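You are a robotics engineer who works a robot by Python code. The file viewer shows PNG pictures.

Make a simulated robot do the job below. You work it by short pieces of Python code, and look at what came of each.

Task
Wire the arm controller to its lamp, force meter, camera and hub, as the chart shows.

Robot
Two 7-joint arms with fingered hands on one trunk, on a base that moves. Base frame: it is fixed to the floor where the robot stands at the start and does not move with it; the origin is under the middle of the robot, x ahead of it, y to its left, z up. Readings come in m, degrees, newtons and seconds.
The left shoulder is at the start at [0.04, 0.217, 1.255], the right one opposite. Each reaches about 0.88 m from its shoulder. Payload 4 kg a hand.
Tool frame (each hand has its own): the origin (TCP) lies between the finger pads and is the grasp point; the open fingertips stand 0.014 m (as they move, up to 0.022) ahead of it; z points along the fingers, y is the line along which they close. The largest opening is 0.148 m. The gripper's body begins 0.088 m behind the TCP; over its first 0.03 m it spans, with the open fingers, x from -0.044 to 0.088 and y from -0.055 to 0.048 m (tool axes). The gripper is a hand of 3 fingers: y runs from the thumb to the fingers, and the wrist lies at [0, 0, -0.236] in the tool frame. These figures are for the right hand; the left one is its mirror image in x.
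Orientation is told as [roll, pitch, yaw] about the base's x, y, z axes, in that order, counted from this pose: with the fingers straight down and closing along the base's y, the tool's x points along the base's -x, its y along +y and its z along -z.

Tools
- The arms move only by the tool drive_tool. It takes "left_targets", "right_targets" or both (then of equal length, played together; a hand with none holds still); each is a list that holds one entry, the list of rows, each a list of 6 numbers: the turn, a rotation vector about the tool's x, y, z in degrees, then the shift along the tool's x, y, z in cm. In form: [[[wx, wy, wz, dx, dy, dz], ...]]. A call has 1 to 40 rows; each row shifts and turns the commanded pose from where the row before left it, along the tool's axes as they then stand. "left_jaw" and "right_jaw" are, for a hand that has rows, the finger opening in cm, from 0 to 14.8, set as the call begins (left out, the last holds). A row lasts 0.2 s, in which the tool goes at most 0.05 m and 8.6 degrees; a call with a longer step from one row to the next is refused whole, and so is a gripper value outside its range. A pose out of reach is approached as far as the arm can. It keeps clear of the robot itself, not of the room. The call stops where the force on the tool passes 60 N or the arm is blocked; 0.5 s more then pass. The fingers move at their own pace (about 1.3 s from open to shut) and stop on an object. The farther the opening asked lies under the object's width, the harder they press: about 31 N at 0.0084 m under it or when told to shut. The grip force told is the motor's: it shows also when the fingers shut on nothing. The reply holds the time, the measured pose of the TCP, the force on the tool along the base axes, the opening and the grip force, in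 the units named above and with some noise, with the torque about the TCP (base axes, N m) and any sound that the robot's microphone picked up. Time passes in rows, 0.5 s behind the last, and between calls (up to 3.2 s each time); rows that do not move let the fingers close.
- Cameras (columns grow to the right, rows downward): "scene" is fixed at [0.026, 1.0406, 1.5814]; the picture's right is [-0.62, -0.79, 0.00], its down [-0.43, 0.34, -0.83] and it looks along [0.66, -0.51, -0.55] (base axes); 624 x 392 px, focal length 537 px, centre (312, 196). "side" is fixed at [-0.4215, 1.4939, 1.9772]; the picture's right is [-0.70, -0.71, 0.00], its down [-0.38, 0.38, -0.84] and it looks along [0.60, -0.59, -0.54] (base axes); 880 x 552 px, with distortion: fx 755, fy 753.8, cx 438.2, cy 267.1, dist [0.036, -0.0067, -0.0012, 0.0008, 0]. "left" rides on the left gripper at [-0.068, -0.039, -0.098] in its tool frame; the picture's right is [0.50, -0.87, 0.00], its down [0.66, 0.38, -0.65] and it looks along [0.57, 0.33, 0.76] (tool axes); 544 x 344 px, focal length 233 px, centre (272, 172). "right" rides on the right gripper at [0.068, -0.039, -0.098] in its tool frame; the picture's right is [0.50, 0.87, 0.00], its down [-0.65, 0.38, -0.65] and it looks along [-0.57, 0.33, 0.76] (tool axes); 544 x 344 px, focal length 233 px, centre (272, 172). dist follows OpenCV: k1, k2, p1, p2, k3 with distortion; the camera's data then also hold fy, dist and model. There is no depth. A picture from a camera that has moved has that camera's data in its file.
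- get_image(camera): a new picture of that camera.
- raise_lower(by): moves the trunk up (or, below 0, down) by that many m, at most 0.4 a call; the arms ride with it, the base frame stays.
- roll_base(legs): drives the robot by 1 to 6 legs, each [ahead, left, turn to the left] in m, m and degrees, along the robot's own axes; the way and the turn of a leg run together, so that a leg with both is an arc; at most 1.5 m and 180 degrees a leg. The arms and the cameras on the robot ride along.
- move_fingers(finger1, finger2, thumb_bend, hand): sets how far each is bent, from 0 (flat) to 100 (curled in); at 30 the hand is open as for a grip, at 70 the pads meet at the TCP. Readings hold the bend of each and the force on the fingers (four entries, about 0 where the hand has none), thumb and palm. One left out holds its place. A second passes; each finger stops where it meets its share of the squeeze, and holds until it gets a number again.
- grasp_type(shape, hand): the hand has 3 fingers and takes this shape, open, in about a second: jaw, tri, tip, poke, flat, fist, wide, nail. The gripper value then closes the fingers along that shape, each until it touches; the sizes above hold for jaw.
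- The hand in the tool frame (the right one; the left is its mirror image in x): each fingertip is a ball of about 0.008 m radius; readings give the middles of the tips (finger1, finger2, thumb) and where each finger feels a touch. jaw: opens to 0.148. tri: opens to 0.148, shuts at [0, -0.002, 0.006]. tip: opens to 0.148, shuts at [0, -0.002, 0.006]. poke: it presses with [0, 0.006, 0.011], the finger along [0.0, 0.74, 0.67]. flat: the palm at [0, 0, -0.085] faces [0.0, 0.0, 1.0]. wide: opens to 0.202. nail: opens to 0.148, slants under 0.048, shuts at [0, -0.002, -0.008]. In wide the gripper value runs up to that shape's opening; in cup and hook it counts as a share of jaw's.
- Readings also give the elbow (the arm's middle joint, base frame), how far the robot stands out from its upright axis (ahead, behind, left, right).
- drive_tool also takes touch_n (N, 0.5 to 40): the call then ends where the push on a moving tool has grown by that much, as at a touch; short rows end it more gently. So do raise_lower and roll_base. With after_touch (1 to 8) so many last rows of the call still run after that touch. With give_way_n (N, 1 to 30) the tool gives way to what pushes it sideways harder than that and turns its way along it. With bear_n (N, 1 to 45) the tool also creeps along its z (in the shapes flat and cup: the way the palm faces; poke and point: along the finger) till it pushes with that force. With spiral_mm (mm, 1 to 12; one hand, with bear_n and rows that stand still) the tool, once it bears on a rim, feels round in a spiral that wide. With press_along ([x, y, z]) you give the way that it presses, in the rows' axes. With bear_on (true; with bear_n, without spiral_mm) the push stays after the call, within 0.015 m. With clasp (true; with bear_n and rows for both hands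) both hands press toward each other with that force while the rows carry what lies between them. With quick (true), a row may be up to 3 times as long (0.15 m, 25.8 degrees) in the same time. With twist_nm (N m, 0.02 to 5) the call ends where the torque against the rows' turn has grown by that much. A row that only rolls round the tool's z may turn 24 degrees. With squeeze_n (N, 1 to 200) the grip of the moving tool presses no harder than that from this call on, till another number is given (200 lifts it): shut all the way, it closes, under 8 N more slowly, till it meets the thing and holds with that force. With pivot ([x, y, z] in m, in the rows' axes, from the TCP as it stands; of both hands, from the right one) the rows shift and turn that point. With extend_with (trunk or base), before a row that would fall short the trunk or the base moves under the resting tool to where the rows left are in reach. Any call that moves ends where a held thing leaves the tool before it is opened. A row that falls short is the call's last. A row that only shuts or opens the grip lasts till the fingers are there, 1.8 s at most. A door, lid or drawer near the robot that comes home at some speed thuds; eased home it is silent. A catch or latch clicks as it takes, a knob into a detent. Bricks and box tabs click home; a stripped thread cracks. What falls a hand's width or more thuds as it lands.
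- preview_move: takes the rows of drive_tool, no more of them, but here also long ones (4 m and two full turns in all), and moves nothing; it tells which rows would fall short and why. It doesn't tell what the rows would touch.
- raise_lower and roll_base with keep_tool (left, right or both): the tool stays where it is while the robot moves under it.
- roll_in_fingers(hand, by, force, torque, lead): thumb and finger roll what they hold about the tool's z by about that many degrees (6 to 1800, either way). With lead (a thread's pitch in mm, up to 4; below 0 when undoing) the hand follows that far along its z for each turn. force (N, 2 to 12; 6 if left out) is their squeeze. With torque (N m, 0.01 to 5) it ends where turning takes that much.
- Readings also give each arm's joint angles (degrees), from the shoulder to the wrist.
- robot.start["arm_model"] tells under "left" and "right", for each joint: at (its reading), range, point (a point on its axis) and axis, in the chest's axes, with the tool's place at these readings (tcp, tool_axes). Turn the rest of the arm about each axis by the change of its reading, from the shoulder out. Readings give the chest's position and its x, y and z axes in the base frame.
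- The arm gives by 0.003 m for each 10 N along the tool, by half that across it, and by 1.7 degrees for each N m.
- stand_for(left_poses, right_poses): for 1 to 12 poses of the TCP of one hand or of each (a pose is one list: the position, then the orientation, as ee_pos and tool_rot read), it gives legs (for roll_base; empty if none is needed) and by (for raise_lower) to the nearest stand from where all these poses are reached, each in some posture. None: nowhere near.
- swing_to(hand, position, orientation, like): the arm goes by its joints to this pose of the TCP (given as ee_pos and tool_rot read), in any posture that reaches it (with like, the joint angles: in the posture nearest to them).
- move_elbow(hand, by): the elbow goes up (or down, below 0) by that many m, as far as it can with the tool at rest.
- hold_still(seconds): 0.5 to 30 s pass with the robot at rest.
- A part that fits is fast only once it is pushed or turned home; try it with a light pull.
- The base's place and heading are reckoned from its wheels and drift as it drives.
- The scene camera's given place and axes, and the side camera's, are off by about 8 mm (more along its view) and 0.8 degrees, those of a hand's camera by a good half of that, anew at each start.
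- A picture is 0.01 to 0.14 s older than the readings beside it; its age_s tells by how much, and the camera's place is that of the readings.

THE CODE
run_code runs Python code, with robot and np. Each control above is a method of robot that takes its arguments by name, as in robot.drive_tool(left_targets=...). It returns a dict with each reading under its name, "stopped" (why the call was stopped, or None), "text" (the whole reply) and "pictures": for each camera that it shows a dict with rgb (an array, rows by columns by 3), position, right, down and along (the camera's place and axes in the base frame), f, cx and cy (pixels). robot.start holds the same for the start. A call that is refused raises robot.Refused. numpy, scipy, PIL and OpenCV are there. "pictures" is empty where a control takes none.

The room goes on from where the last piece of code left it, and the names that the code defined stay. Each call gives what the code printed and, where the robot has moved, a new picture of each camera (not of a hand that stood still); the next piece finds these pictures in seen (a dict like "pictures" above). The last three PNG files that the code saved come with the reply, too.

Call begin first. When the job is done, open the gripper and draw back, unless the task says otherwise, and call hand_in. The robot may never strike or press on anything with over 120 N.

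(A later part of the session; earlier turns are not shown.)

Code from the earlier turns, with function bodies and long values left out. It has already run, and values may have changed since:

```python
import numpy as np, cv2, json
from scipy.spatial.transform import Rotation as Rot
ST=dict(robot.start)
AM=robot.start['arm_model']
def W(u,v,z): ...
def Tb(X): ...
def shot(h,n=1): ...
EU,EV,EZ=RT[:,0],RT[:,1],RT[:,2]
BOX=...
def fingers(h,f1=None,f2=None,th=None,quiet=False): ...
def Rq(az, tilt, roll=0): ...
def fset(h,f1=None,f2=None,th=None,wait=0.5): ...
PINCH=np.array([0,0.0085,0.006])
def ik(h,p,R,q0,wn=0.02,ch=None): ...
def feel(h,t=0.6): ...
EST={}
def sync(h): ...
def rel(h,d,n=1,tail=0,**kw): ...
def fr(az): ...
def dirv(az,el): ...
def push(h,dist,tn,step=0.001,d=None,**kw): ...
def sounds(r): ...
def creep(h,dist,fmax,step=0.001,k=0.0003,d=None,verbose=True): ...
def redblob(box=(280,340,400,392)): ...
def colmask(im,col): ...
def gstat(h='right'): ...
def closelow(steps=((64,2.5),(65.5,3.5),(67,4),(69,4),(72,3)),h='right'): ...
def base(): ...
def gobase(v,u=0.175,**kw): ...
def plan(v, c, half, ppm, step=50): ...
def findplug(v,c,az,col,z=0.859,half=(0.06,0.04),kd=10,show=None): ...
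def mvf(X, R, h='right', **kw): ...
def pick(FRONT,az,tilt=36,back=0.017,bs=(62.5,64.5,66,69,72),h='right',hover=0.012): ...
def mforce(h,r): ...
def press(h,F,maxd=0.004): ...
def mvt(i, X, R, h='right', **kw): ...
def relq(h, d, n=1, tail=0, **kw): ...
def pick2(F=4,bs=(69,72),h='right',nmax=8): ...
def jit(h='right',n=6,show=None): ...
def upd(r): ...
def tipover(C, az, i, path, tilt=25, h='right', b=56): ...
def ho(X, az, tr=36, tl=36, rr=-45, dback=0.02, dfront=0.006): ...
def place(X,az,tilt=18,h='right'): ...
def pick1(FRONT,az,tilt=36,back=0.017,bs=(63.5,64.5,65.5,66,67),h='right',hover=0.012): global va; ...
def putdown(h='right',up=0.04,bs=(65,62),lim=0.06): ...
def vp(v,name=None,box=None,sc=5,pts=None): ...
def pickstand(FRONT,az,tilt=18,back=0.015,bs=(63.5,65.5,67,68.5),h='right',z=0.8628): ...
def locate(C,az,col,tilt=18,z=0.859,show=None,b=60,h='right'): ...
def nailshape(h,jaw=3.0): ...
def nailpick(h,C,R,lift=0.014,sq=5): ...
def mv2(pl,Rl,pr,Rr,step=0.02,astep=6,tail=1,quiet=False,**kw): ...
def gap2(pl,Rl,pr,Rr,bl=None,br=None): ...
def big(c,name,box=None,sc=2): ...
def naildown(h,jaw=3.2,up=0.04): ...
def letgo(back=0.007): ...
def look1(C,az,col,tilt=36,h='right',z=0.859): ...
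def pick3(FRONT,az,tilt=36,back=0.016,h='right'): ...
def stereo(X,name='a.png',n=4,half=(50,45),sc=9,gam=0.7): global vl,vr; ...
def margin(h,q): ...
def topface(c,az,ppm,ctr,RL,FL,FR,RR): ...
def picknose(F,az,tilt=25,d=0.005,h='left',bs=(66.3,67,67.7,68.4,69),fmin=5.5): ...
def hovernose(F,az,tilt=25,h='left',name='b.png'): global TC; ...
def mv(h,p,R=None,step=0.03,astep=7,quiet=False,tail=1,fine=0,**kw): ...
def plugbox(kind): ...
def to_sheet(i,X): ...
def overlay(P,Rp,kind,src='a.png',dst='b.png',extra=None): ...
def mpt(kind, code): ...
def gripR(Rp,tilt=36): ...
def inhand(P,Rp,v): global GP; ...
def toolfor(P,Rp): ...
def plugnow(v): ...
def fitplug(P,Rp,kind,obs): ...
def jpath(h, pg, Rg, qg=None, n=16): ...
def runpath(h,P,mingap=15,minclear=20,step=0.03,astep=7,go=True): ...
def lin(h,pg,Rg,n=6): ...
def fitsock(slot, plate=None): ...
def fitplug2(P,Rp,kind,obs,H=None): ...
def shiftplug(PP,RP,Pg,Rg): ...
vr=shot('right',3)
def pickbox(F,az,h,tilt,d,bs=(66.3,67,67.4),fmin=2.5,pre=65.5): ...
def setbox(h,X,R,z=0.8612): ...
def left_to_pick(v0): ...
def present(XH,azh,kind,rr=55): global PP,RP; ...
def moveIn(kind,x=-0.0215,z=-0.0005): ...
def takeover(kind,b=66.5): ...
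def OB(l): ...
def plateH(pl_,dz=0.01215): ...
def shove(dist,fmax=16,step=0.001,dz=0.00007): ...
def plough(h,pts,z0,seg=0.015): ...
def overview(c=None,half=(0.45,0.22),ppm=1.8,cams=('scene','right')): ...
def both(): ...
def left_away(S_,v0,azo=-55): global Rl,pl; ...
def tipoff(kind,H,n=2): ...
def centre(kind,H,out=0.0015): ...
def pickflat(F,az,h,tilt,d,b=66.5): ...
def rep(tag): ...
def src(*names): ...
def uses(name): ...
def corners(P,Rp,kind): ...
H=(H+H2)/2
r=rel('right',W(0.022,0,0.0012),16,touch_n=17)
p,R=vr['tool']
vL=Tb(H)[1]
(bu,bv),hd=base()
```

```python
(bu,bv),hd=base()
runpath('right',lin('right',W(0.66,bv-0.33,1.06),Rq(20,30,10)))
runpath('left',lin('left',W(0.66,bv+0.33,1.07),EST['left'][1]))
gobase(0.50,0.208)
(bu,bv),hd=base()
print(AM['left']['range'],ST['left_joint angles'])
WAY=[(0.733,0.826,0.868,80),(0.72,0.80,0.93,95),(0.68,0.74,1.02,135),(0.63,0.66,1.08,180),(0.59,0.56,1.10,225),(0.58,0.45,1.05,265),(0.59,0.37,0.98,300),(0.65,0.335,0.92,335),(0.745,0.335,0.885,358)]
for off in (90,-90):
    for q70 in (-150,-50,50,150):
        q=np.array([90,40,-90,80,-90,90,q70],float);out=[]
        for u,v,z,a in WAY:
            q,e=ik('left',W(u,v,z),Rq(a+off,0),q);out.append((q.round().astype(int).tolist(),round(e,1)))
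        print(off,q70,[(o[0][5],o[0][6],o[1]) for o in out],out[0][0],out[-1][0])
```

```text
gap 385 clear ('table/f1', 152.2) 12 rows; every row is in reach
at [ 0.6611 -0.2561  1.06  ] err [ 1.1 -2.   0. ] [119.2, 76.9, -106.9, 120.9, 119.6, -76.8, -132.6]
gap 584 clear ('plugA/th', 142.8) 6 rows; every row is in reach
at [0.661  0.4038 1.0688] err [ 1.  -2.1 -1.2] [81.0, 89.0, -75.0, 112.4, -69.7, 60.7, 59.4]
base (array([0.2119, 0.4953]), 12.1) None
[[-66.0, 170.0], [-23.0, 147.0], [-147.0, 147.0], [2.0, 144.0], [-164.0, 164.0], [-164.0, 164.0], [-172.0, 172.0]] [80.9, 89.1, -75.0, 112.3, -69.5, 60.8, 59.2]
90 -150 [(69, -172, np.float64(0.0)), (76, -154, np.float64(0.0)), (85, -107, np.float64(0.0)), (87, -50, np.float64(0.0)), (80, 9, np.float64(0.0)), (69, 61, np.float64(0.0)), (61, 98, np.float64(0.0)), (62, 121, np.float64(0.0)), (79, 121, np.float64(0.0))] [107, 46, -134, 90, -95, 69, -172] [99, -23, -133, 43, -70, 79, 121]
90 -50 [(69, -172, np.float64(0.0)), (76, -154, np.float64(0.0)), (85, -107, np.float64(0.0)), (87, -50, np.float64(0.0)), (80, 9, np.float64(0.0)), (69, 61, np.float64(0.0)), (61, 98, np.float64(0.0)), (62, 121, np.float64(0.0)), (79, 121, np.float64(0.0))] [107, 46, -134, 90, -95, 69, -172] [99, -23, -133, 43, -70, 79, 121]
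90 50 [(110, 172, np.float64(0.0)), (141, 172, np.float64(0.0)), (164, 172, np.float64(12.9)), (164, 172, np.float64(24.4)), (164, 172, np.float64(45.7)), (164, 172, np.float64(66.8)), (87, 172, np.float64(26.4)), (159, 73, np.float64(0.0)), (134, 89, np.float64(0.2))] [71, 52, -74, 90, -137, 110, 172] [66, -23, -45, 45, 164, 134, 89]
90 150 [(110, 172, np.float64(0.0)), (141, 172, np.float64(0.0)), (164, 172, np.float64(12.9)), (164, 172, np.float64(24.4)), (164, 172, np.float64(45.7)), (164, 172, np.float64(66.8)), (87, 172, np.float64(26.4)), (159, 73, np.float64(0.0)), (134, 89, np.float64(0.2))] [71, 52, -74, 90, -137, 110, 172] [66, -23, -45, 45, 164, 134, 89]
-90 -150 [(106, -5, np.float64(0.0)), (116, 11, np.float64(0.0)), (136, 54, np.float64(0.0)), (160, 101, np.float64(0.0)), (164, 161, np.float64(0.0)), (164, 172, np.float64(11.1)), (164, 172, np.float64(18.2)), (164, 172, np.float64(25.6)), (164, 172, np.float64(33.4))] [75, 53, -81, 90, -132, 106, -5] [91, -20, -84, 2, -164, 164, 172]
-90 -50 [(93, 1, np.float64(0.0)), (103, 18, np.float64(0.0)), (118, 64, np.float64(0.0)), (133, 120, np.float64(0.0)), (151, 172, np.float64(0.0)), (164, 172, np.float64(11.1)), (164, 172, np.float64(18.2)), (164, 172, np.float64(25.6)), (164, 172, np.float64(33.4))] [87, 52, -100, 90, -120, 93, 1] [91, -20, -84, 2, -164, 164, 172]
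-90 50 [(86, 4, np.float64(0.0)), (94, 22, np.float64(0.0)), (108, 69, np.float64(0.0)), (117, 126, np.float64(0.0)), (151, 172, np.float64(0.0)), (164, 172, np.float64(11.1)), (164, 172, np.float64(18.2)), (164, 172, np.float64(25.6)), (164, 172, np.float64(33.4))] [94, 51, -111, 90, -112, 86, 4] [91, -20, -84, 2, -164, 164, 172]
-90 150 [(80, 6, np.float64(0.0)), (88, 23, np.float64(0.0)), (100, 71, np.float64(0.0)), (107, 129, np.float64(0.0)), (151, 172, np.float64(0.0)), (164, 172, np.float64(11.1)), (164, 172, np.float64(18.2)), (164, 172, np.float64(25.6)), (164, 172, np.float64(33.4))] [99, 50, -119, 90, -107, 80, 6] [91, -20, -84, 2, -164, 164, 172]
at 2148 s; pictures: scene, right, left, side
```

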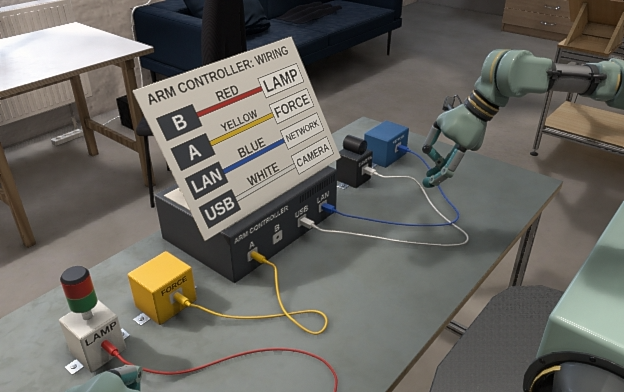

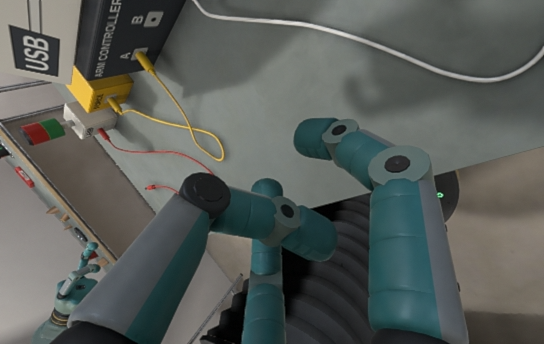

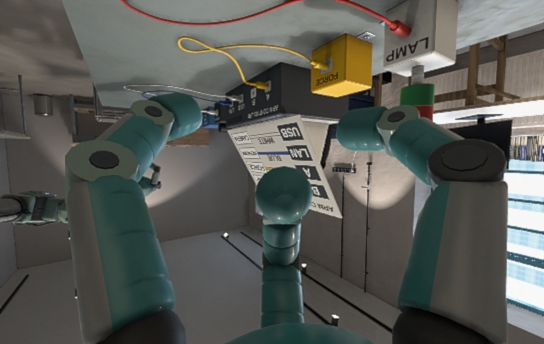

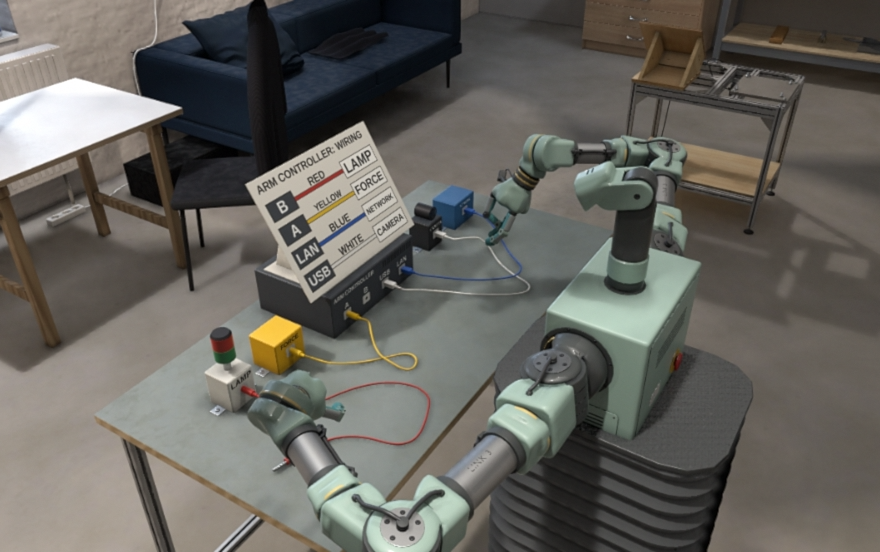

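```python
def chain(way,bvs,q,off=90,bu_=0.195):
    for (u,v,z,a),b in zip(way,bvs):
        q,e=ik('left',W(u-(bu_-bu),v-(b-bv),z),Rq(a+off,0),q);print((u,v,z,a),b,q.round().astype(int).tolist(),round(float(e),1))
WAY=[(0.733,0.826,0.868,80),(0.72,0.80,0.93,95),(0.68,0.75,1.02,135),(0.63,0.70,1.08,180),(0.60,0.68,1.10,205),(0.60,0.50,1.10,205),(0.59,0.46,1.08,250),(0.58,0.41,1.03,280),(0.59,0.37,0.98,305),(0.65,0.335,0.92,335),(0.745,0.335,0.885,358)]
chain(WAY,[0.68]*5+[0.50]*6,np.array([90,40,-90,80,-90,90,-140.]))
print(ST['left_reach'] if 'left_reach' in ST else [k for k in ST.keys()])
```

```text
(0.733, 0.826, 0.868, 80) 0.68 [93, 29, -109, 88, -112, 86, -156] 0.0
(0.72, 0.8, 0.93, 95) 0.68 [98, 28, -105, 92, -111, 93, -139] 0.0
(0.68, 0.75, 1.02, 135) 0.68 [105, 24, -98, 98, -110, 105, -95] 0.0
(0.63, 0.7, 1.08, 180) 0.68 [108, 18, -88, 101, -110, 115, -43] 0.0
(0.6, 0.68, 1.1, 205) 0.68 [108, 16, -83, 104, -111, 120, -14] 0.0
(0.6, 0.5, 1.1, 205) 0.5 [108, 16, -83, 104, -111, 120, -14] 0.0
(0.59, 0.46, 1.08, 250) 0.5 [101, 9, -78, 102, -120, 126, 33] 0.0
(0.58, 0.41, 1.03, 280) 0.5 [93, 1, -77, 99, -131, 128, 65] 0.0
(0.59, 0.37, 0.98, 305) 0.5 [85, -5, -78, 92, -141, 129, 86] 0.0
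(0.65, 0.335, 0.92, 335) 0.5 [78, -12, -77, 71, -150, 125, 102] 0.0
(0.745, 0.335, 0.885, 358) 0.5 [79, -23, -73, 30, -150, 112, 104] 0.0
['stopped', 'text', 'time', 'left_ee_pos', 'left_tool_rot', 'left_ft_force', 'left_wrist_torque', 'left_opening', 'left_grasp_force', 'left_shape', 'left_bend', 'left_finger forces', 'left_fingertips', 'left_joint angles', 'left_elbow', 'right_ee_pos', 'right_tool_rot', 'right_ft_force', 'right_wrist_torque', 'right_opening', 'right_grasp_force', 'right_shape', 'right_bend', 'right_finger forces', 'right_fingertips', 'right_joint angles', 'right_elbow', 'trunk travel left (down, up)', 'robot x, y, heading', 'stands out', 'chest position', 'chest axes', 'pictures', 'arm_model', "left joints allow a turn about the tool's z of", "right joints allow a turn about the tool's z of", 'stopped in row 18 (right hand)', 'stopped in row 10 (right hand)', 'stopped in row 6 (right hand)', 'stopped in row 7 (right hand)', 'stopped in row 9 (right hand)', 'heard', 'stopped in row 5 (right hand)', 'stopped in row 4 (right hand)', 'stopped in row 17 (right hand)', 'stopped in row 1 (right hand)', 'stopped in row 2 (right hand)', 'stopped in row 12 (right hand)', 'stopped in row 11 (right hand)', 'stopped in row 3 (right hand)', 'stopped in row 13 (right hand)', 'stopped in row 23 (right hand)', 'stopped in row 20 (right hand)', 'stopped in row 12 (left hand)', 'stopped in row 2 (left hand)', 'stopped in row 4 (left hand)', 'stopped in row 6 (left hand)', 'stopped in row 16 (left hand)', 'stopped in row 16 (right hand)', 'stopped in row 26 (left hand)', 'stopped in row 27 (right hand)', 'left hand out of reach, approached as far as the arm can', 'stopped in row 14 (right hand)']
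at 2148 s; pictures: none, as the robot has not moved
```

```python
gobase(0.70,0.195)
(bu,bv),hd=base()
fset('left',45,45,None,2.0)
nailshape('left',3.2)
Rn=Rq(80+90,0)
P_=jpath('left',W(0.68,0.90,1.04),Rn,[100,35,-105,92,-110,93,-150],n=24)
ok=runpath('left',P_,mingap=25)
```

```text
base (array([0.1938, 0.7   ]), 12.5) None
left bend [45.0, 45.0, 45.0] ff [0.0, 0.1, 0.0, 0.1, 0.1, 0.0] gf 0.0 tips [[-47.2, 27.4, 6.0], [46.8, 26.9, 6.3], [0.3, -54.3, 5.5]] F [-0.  -0.2  0. ]
[[-0.0201, 0.0121, -0.008], [0.0202, 0.0121, -0.0087], [-0.0003, -0.0241, -0.0076]] 0.0312
goal joints [ 113.   41. -106.  102. -106.  104. -163.] 0.0
gap 410 clear ('table/f1', 175.0) 48 rows; every row is in reach
at [0.6802 0.8993 1.0402] err [ 0.2 -0.7  0.2] [107.4, 42.2, -97.9, 104.0, -112.5, 110.4, -163.3]
at 2170 s; pictures: scene, right, left, side
```

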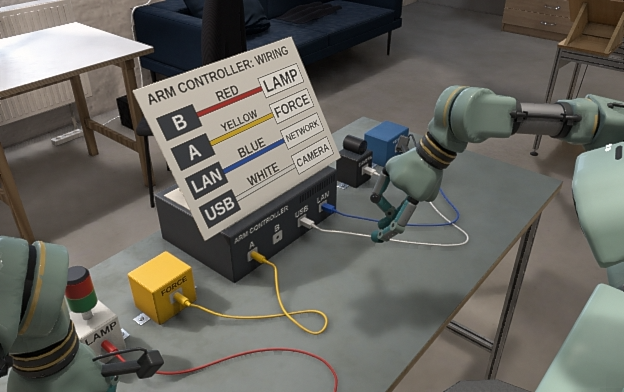

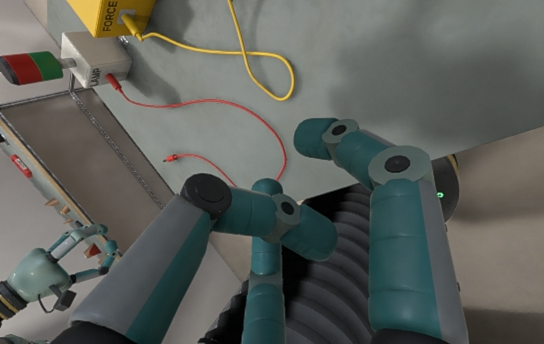

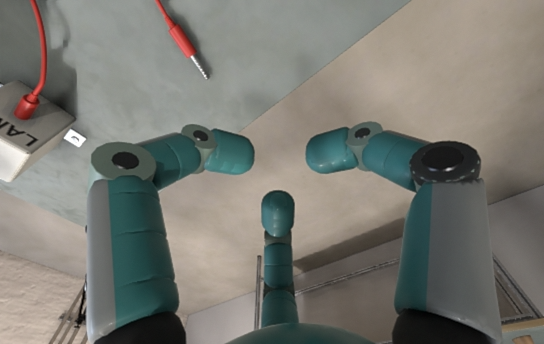

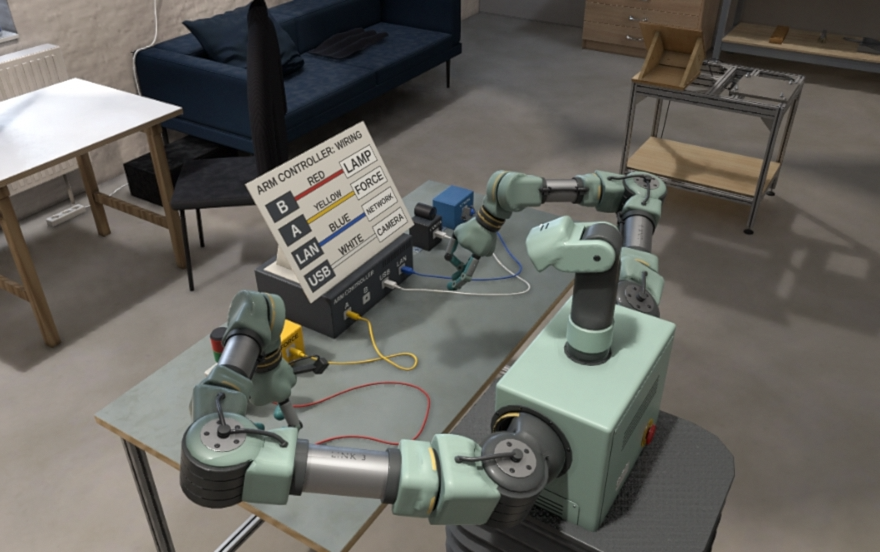

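```python
v_=shot('left',2)
o=findplug(v_,W(0.735,0.825,0.857),80,'red',z=0.857,half=(0.07,0.05),kd=8)
Cr=o[0]-fr(o[1])[:,0]*0.016
X=Cr+fr(o[1])@[0.012,-0.008,0.052]
ok=runpath('left',lin('left',X,Rq(o[1]+90,0)),step=0.02)
v_=shot('left',3)
o=findplug(v_,Cr,o[1],'red',z=0.857,kd=8,show='b.png')
```

```text
plug front [0.745  0.8314 0.857 ] az 77.2 width 14.2..14.8 len 36.0
gap 348 clear ('table/f1', 44.0) 12 rows; every row is in reach
at [0.7516 0.8266 0.9097] err [-0.3  0.9  0.7] [92.9, 27.0, -100.2, 85.1, -116.5, 97.5, -163.5]
plug front [0.746  0.8316 0.857 ] az 77.2 width 13.8..14.0 len 36.8
at 2173 s; pictures: scene, left, side, b.png
```

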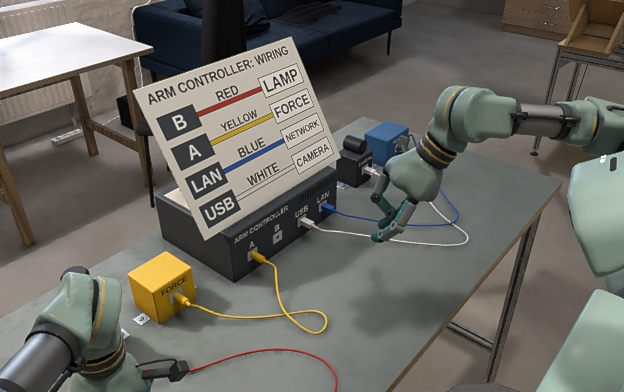

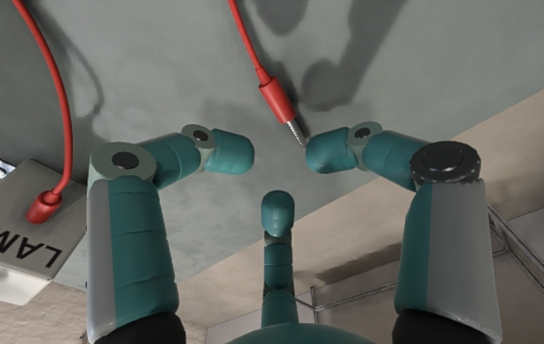

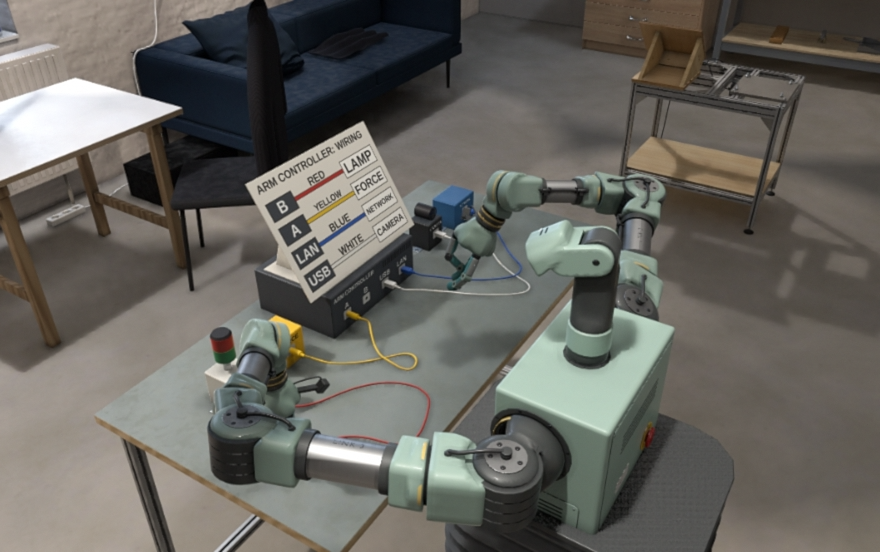

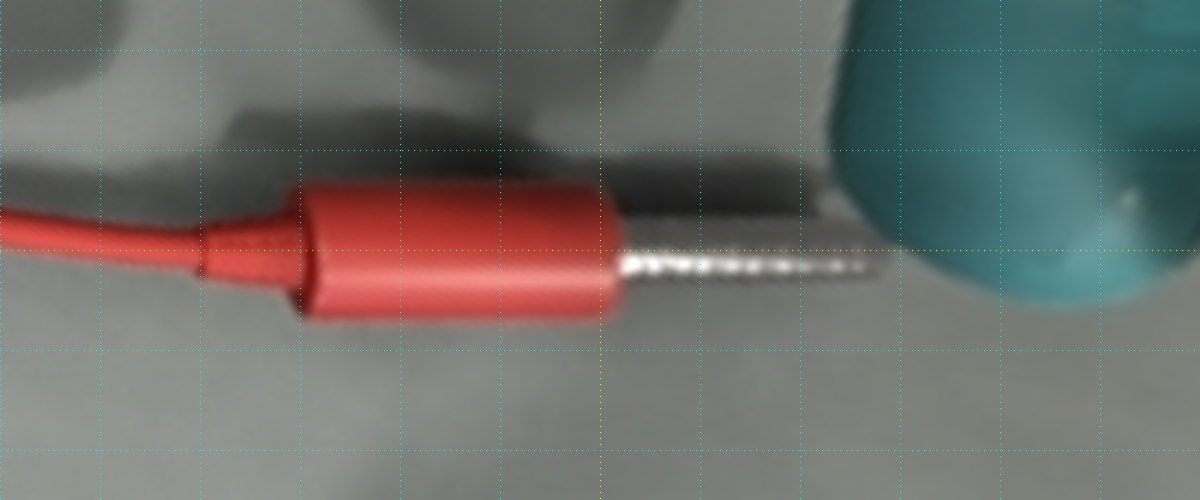

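```python
Cr=o[0]-fr(o[1])[:,0]*0.0148;azr=o[1]
ok=nailpick('left',Cr,Rq(azr+2+90,0));print(ok,ST['left_joint angles'])
```

```text
touch z 0.8493906149811105 [0.0, 0.6, 0.0, 0.0, 0.5, 0.1]
0.0181 [2.0, 3.8, 0.0, 0.0, 6.3, 0.0] None
0.0176 [1.5, 2.5, 0.0, 0.0, 3.7, 0.1] None [[-0.0118, 0.0011, -0.008], [0.0108, 0.0026, -0.0078], [-0.0013, -0.0122, -0.0076]]
True [87.8, 25.4, -100.9, 83.7, -118.5, 92.6, -159.0]
at 2183 s; pictures: scene, left, side, pick.png
```

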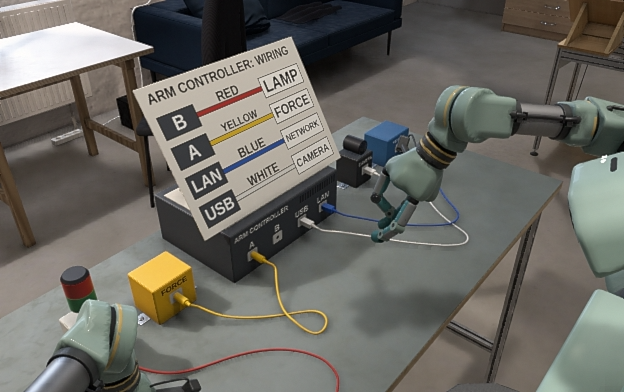

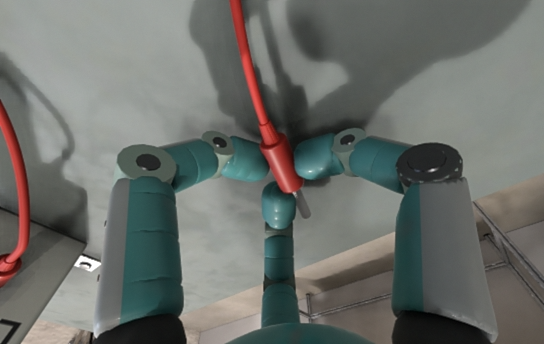

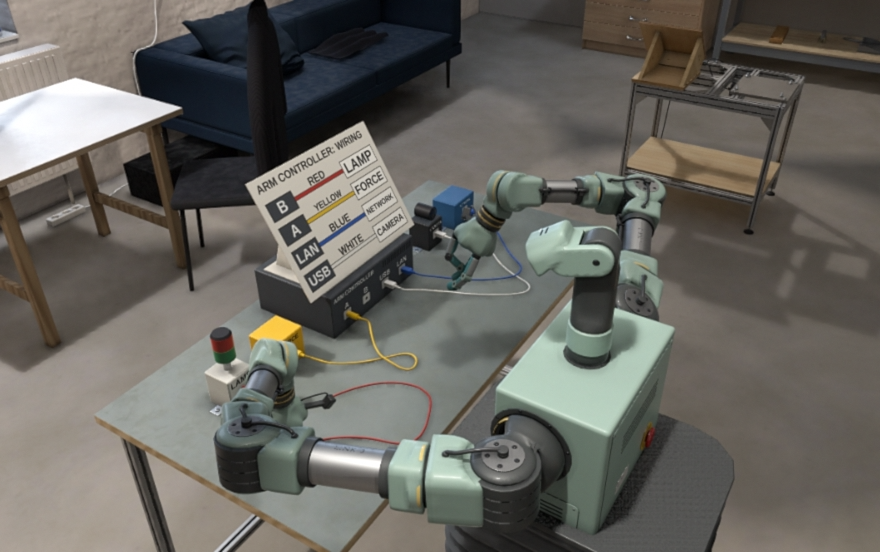

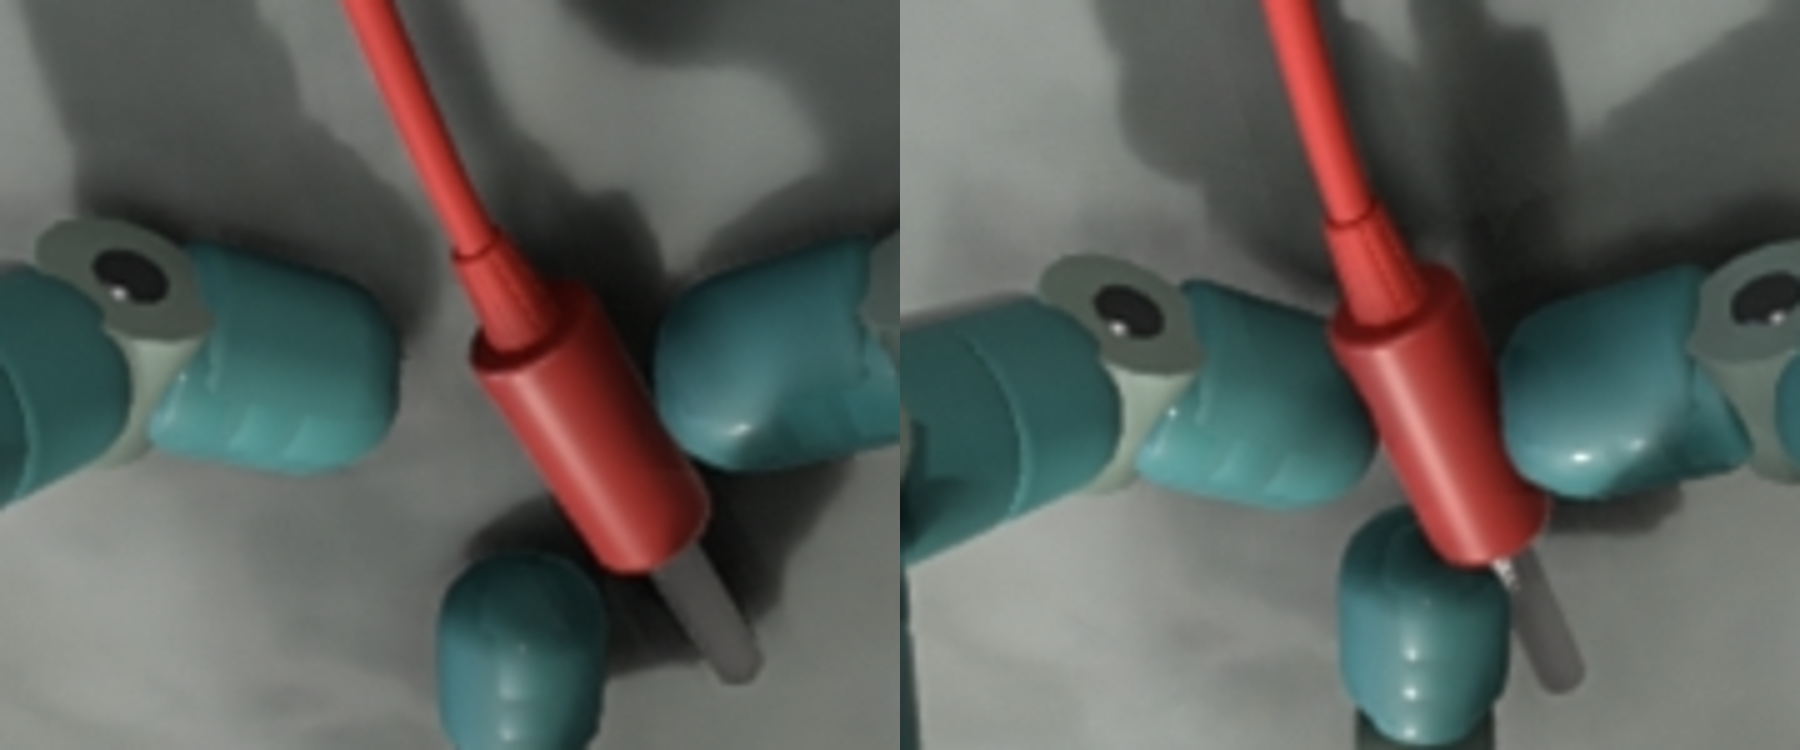

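```python
def waypath(h,way,off=90,n=3):
    P=[];a=EST[h]
    for u,v,z,az in way:
        pg,Rg=W(u,v,z),Rq(az+off,0);rv=Rot.from_matrix(a[1].T@Rg).as_rotvec()
        P+=[(a[0]+(pg-a[0])*t,a[1]@Rot.from_rotvec(rv*t).as_matrix()) for t in np.linspace(0,1,n+1)[1:]];a=(pg,Rg)
    return P
relq('left',[0,0,0.02],4,tail=1);sync('left');print(ST['left_finger forces'])
ok=runpath('left',waypath('left',[(0.725,0.80,0.93,95),(0.69,0.755,0.975,130)]),step=0.012,astep=4);print(ST['left_finger forces'])
if ok and ST['left_finger forces'][4]>2:
    ok=runpath('left',waypath('left',[(0.65,0.70,1.0,170),(0.625,0.65,1.01,205)]),step=0.012,astep=4);print(ST['left_finger forces'])
```

```text
[2.0, 2.9, 0.0, 0.1, 4.4, 0.1]
gap 259 clear ('table/th', 31.8) 15 rows; every row is in reach
at [0.6911 0.7566 0.9752] err [1.1 1.6 0.2] [95.3, 22.2, -91.2, 96.4, -120.8, 110.3, -100.3]
[2.3, 2.6, 0.1, 0.0, 4.8, 0.1]
gap 187 clear ('table/th', 118.4) 21 rows; every row is in reach
at [0.6247 0.6508 1.0115] err [-0.3  0.8  1.5] [91.8, 7.5, -78.5, 98.6, -131.3, 126.3, -17.0]
[2.2, 2.6, 0.1, 0.0, 4.5, 0.0]
at 2193 s; pictures: scene, left, side
```

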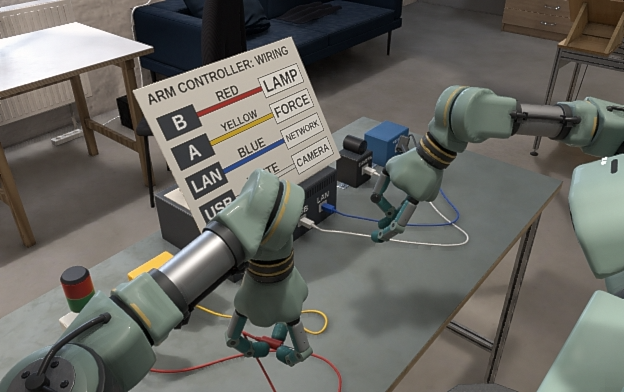

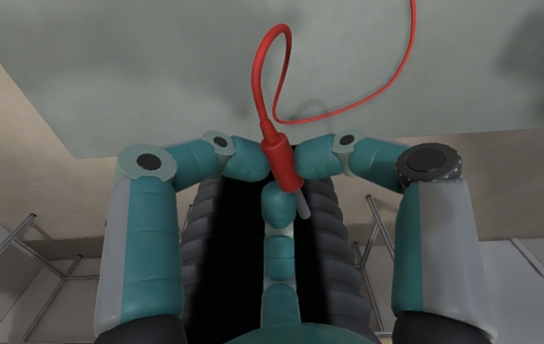

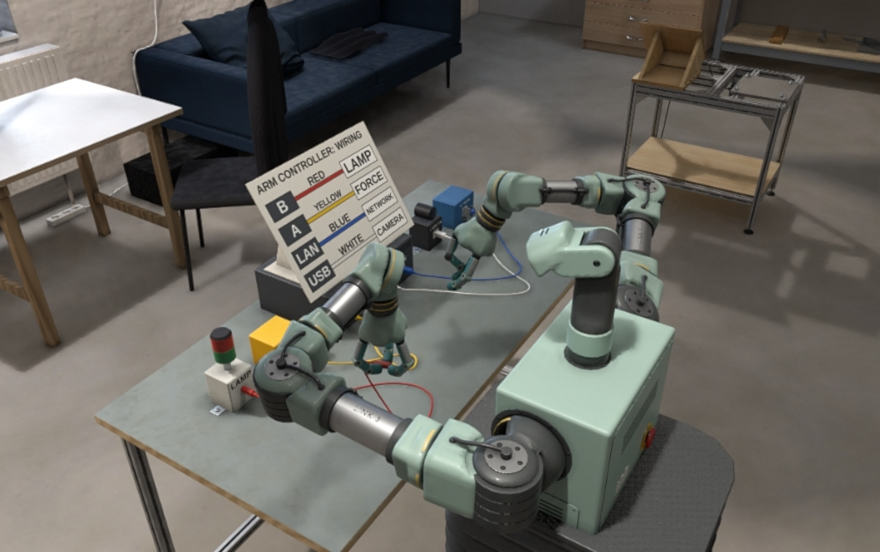

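```python
runpath('right',lin('right',W(0.64,bv-0.42,1.07),Rq(25,30,10)))
ok=runpath('left',waypath('left',[(0.605,0.64,1.01,245)]),step=0.012,astep=4);print(ST['left_finger forces'])
if ok:
    gobase(0.60,0.195);print(ST['left_finger forces'],Tb(EST['left'][0]))
    ok=runpath('left',waypath('left',[(0.595,0.53,1.0,270)]),step=0.012,astep=4);print(ST['left_finger forces'])
    gobase(0.48,0.2);print(ST['left_finger forces'],Tb(EST['left'][0]))
(bu,bv),hd=base()
```

```text
gap 203 clear ('table/f1', 187.7) 6 rows; every row is in reach
at [0.639  0.2803 1.0707] err [-1.   0.3  0.7] [118.6, 83.6, -102.5, 107.7, 133.3, -88.2, -152.7]
gap 285 clear ('table/th', 145.0) 12 rows; every row is in reach
at [0.6041 0.6394 1.0106] err [-0.9 -0.6  0.6] [86.9, 5.0, -73.5, 101.6, -140.6, 135.1, 22.0]
[2.3, 2.7, 0.1, 0.0, 4.6, 0.1]
base (array([0.1941, 0.6028]), 12.5) None
[2.3, 2.6, 0.0, 0.1, 4.5, 0.1] [0.6075 0.5417 1.0109]
gap 267 clear ('table/th', 135.0) 9 rows; every row is in reach
at [0.5929 0.5295 0.9999] err [-2.1 -0.5 -0.1] [87.4, 3.6, -76.2, 102.4, -137.4, 130.9, 51.8]
[2.2, 2.7, 0.1, 0.0, 4.5, 0.1]
base (array([0.1982, 0.4805]), 12.5) None
[2.5, 2.6, 0.1, 0.0, 4.6, 0.1] [0.6004 0.4084 0.9997]
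at 2205 s; pictures: scene, right, left, side
```

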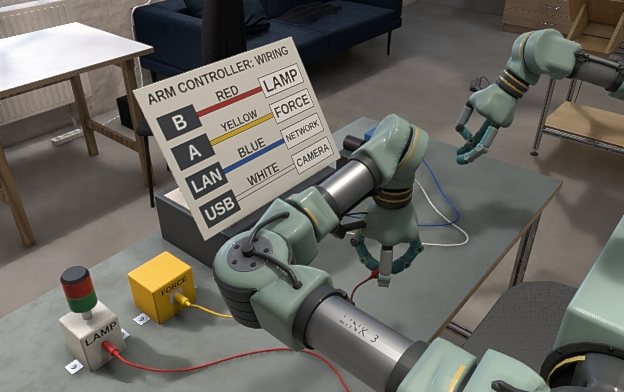

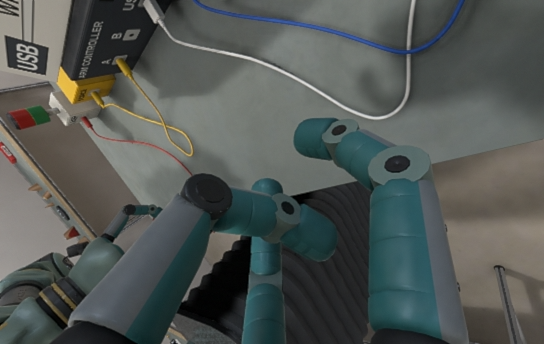

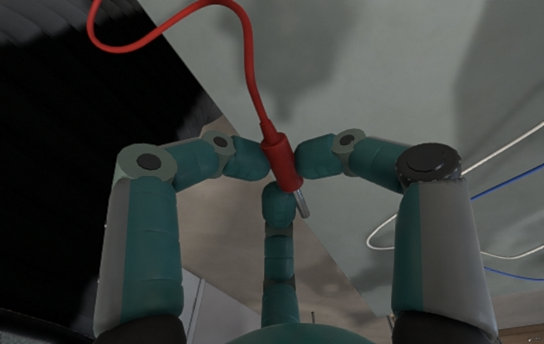

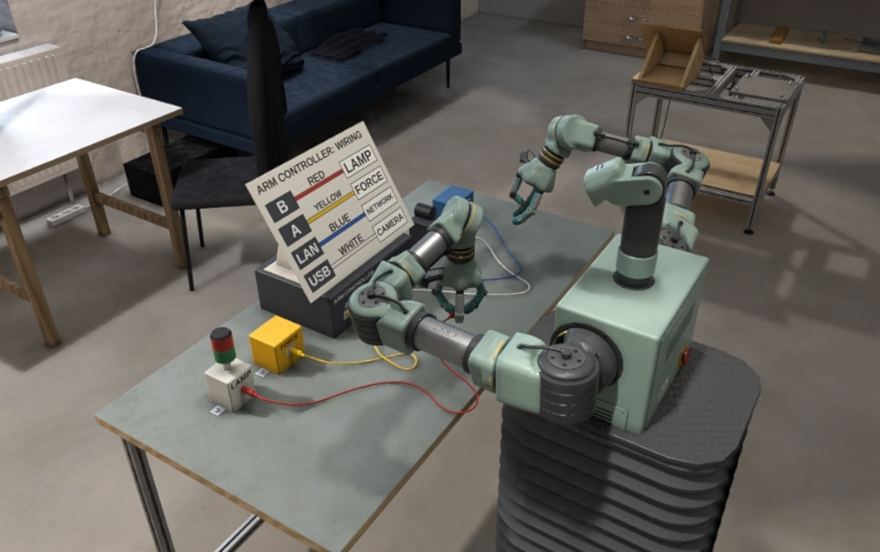

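```python
ok=runpath('left',waypath('left',[(0.625,0.355,0.99,300),(0.68,0.325,0.96,330),(0.745,0.325,0.915,352)]),step=0.012,astep=4);print(ST['left_finger forces'])
overview(W(0.70,0.52,0.852),half=(0.36,0.25),ppm=1.8,cams=('scene','side'))
```

```text
gap 199 clear ('table/th', 50.0) 27 rows; every row is in reach
at [0.7447 0.3245 0.9153] err [-0.3 -0.5  0.3] [83.2, -15.7, -81.0, 46.3, -139.9, 113.7, 106.2]
[2.4, 2.6, 0.1, 0.0, 4.6, 0.0]
at 2211 s; pictures: scene, left, side, a.png
```

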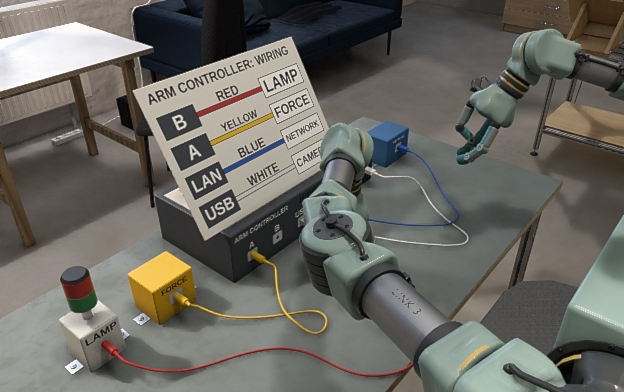

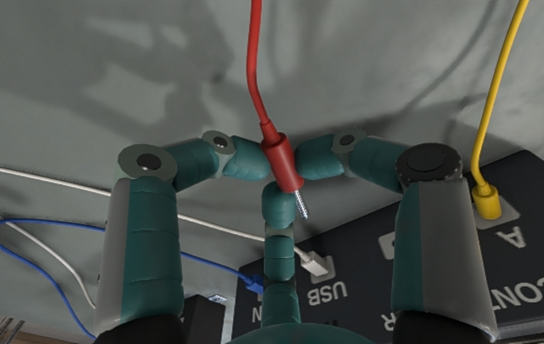

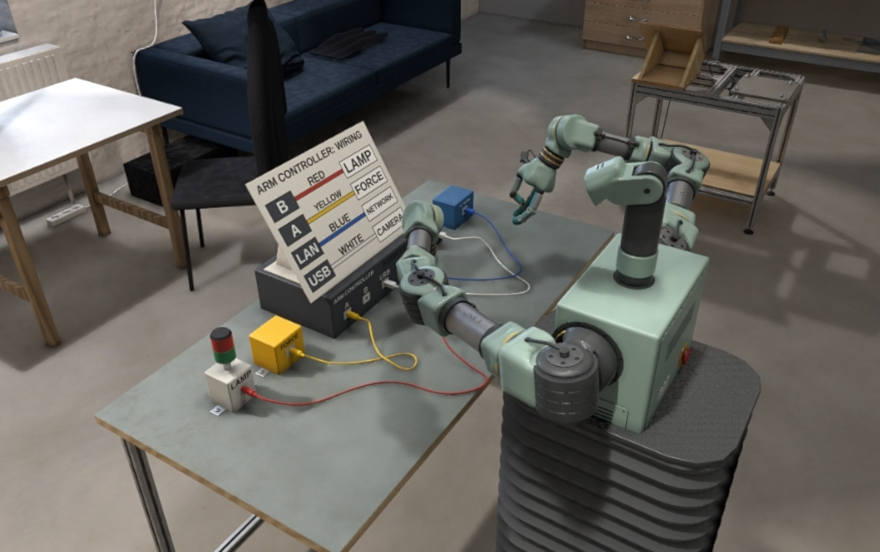

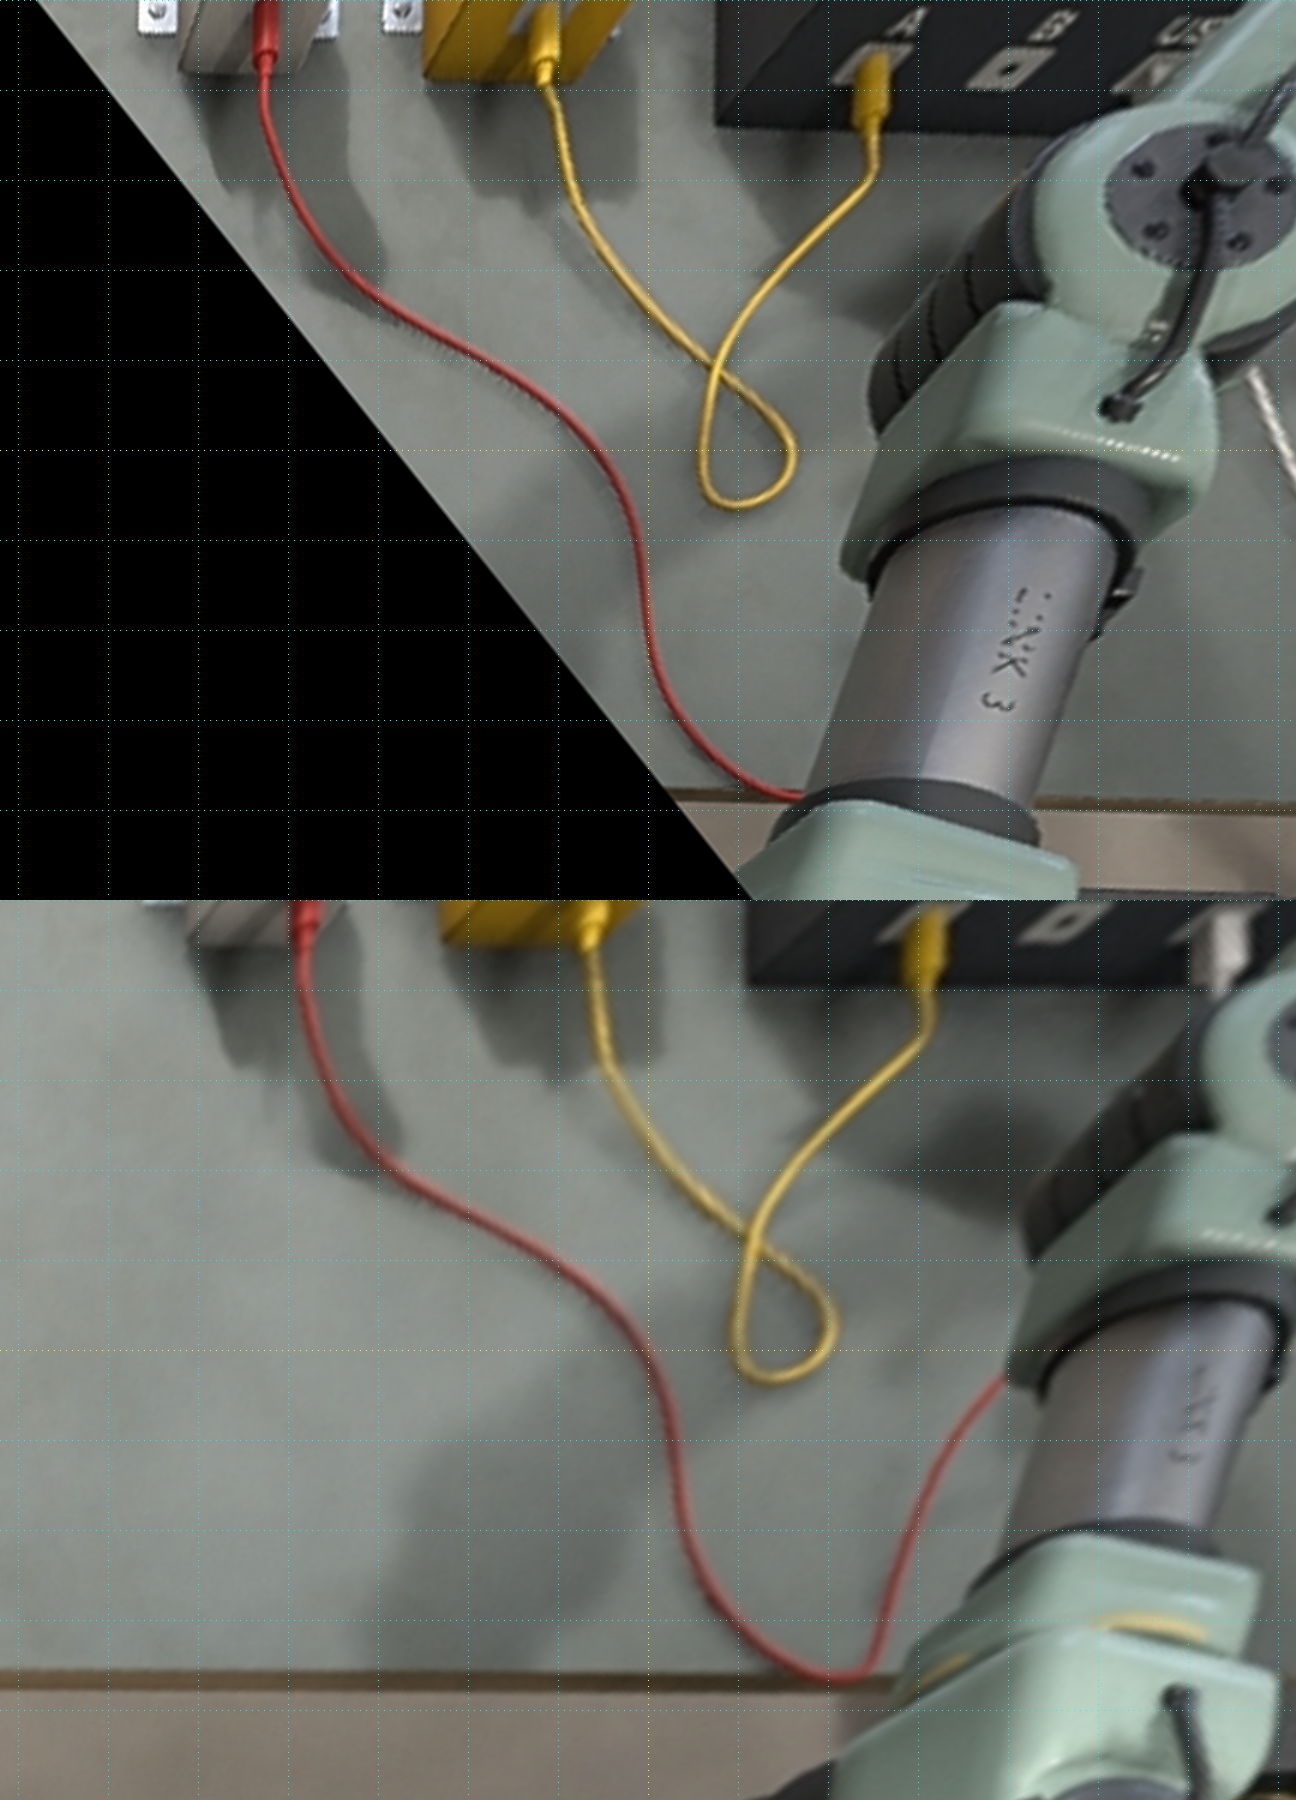

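```python
ok=runpath('left',waypath('left',[(0.758,0.333,0.878,352)]),step=0.008,astep=4,minclear=5);print(ST['left_finger forces'])
if ok: naildown('left')
```

```text
gap 218 clear ('table/th', 13.0) 6 rows; every row is in reach
at [0.7588 0.3324 0.8782] err [ 0.8 -0.6  0.2] [80.3, -16.8, -81.4, 40.2, -140.0, 109.4, 104.0]
[2.4, 2.5, 0.0, 0.1, 4.5, 0.1]
down [0.7573 0.3329 0.8502] True [2.9, 2.9, 0.0, 0.0, 4.7, 0.0]
0.0307 [0.0, 0.0, 0.0, 0.1, 0.1, 0.1] None
at 2224 s; pictures: scene, left, side, pick.png
```

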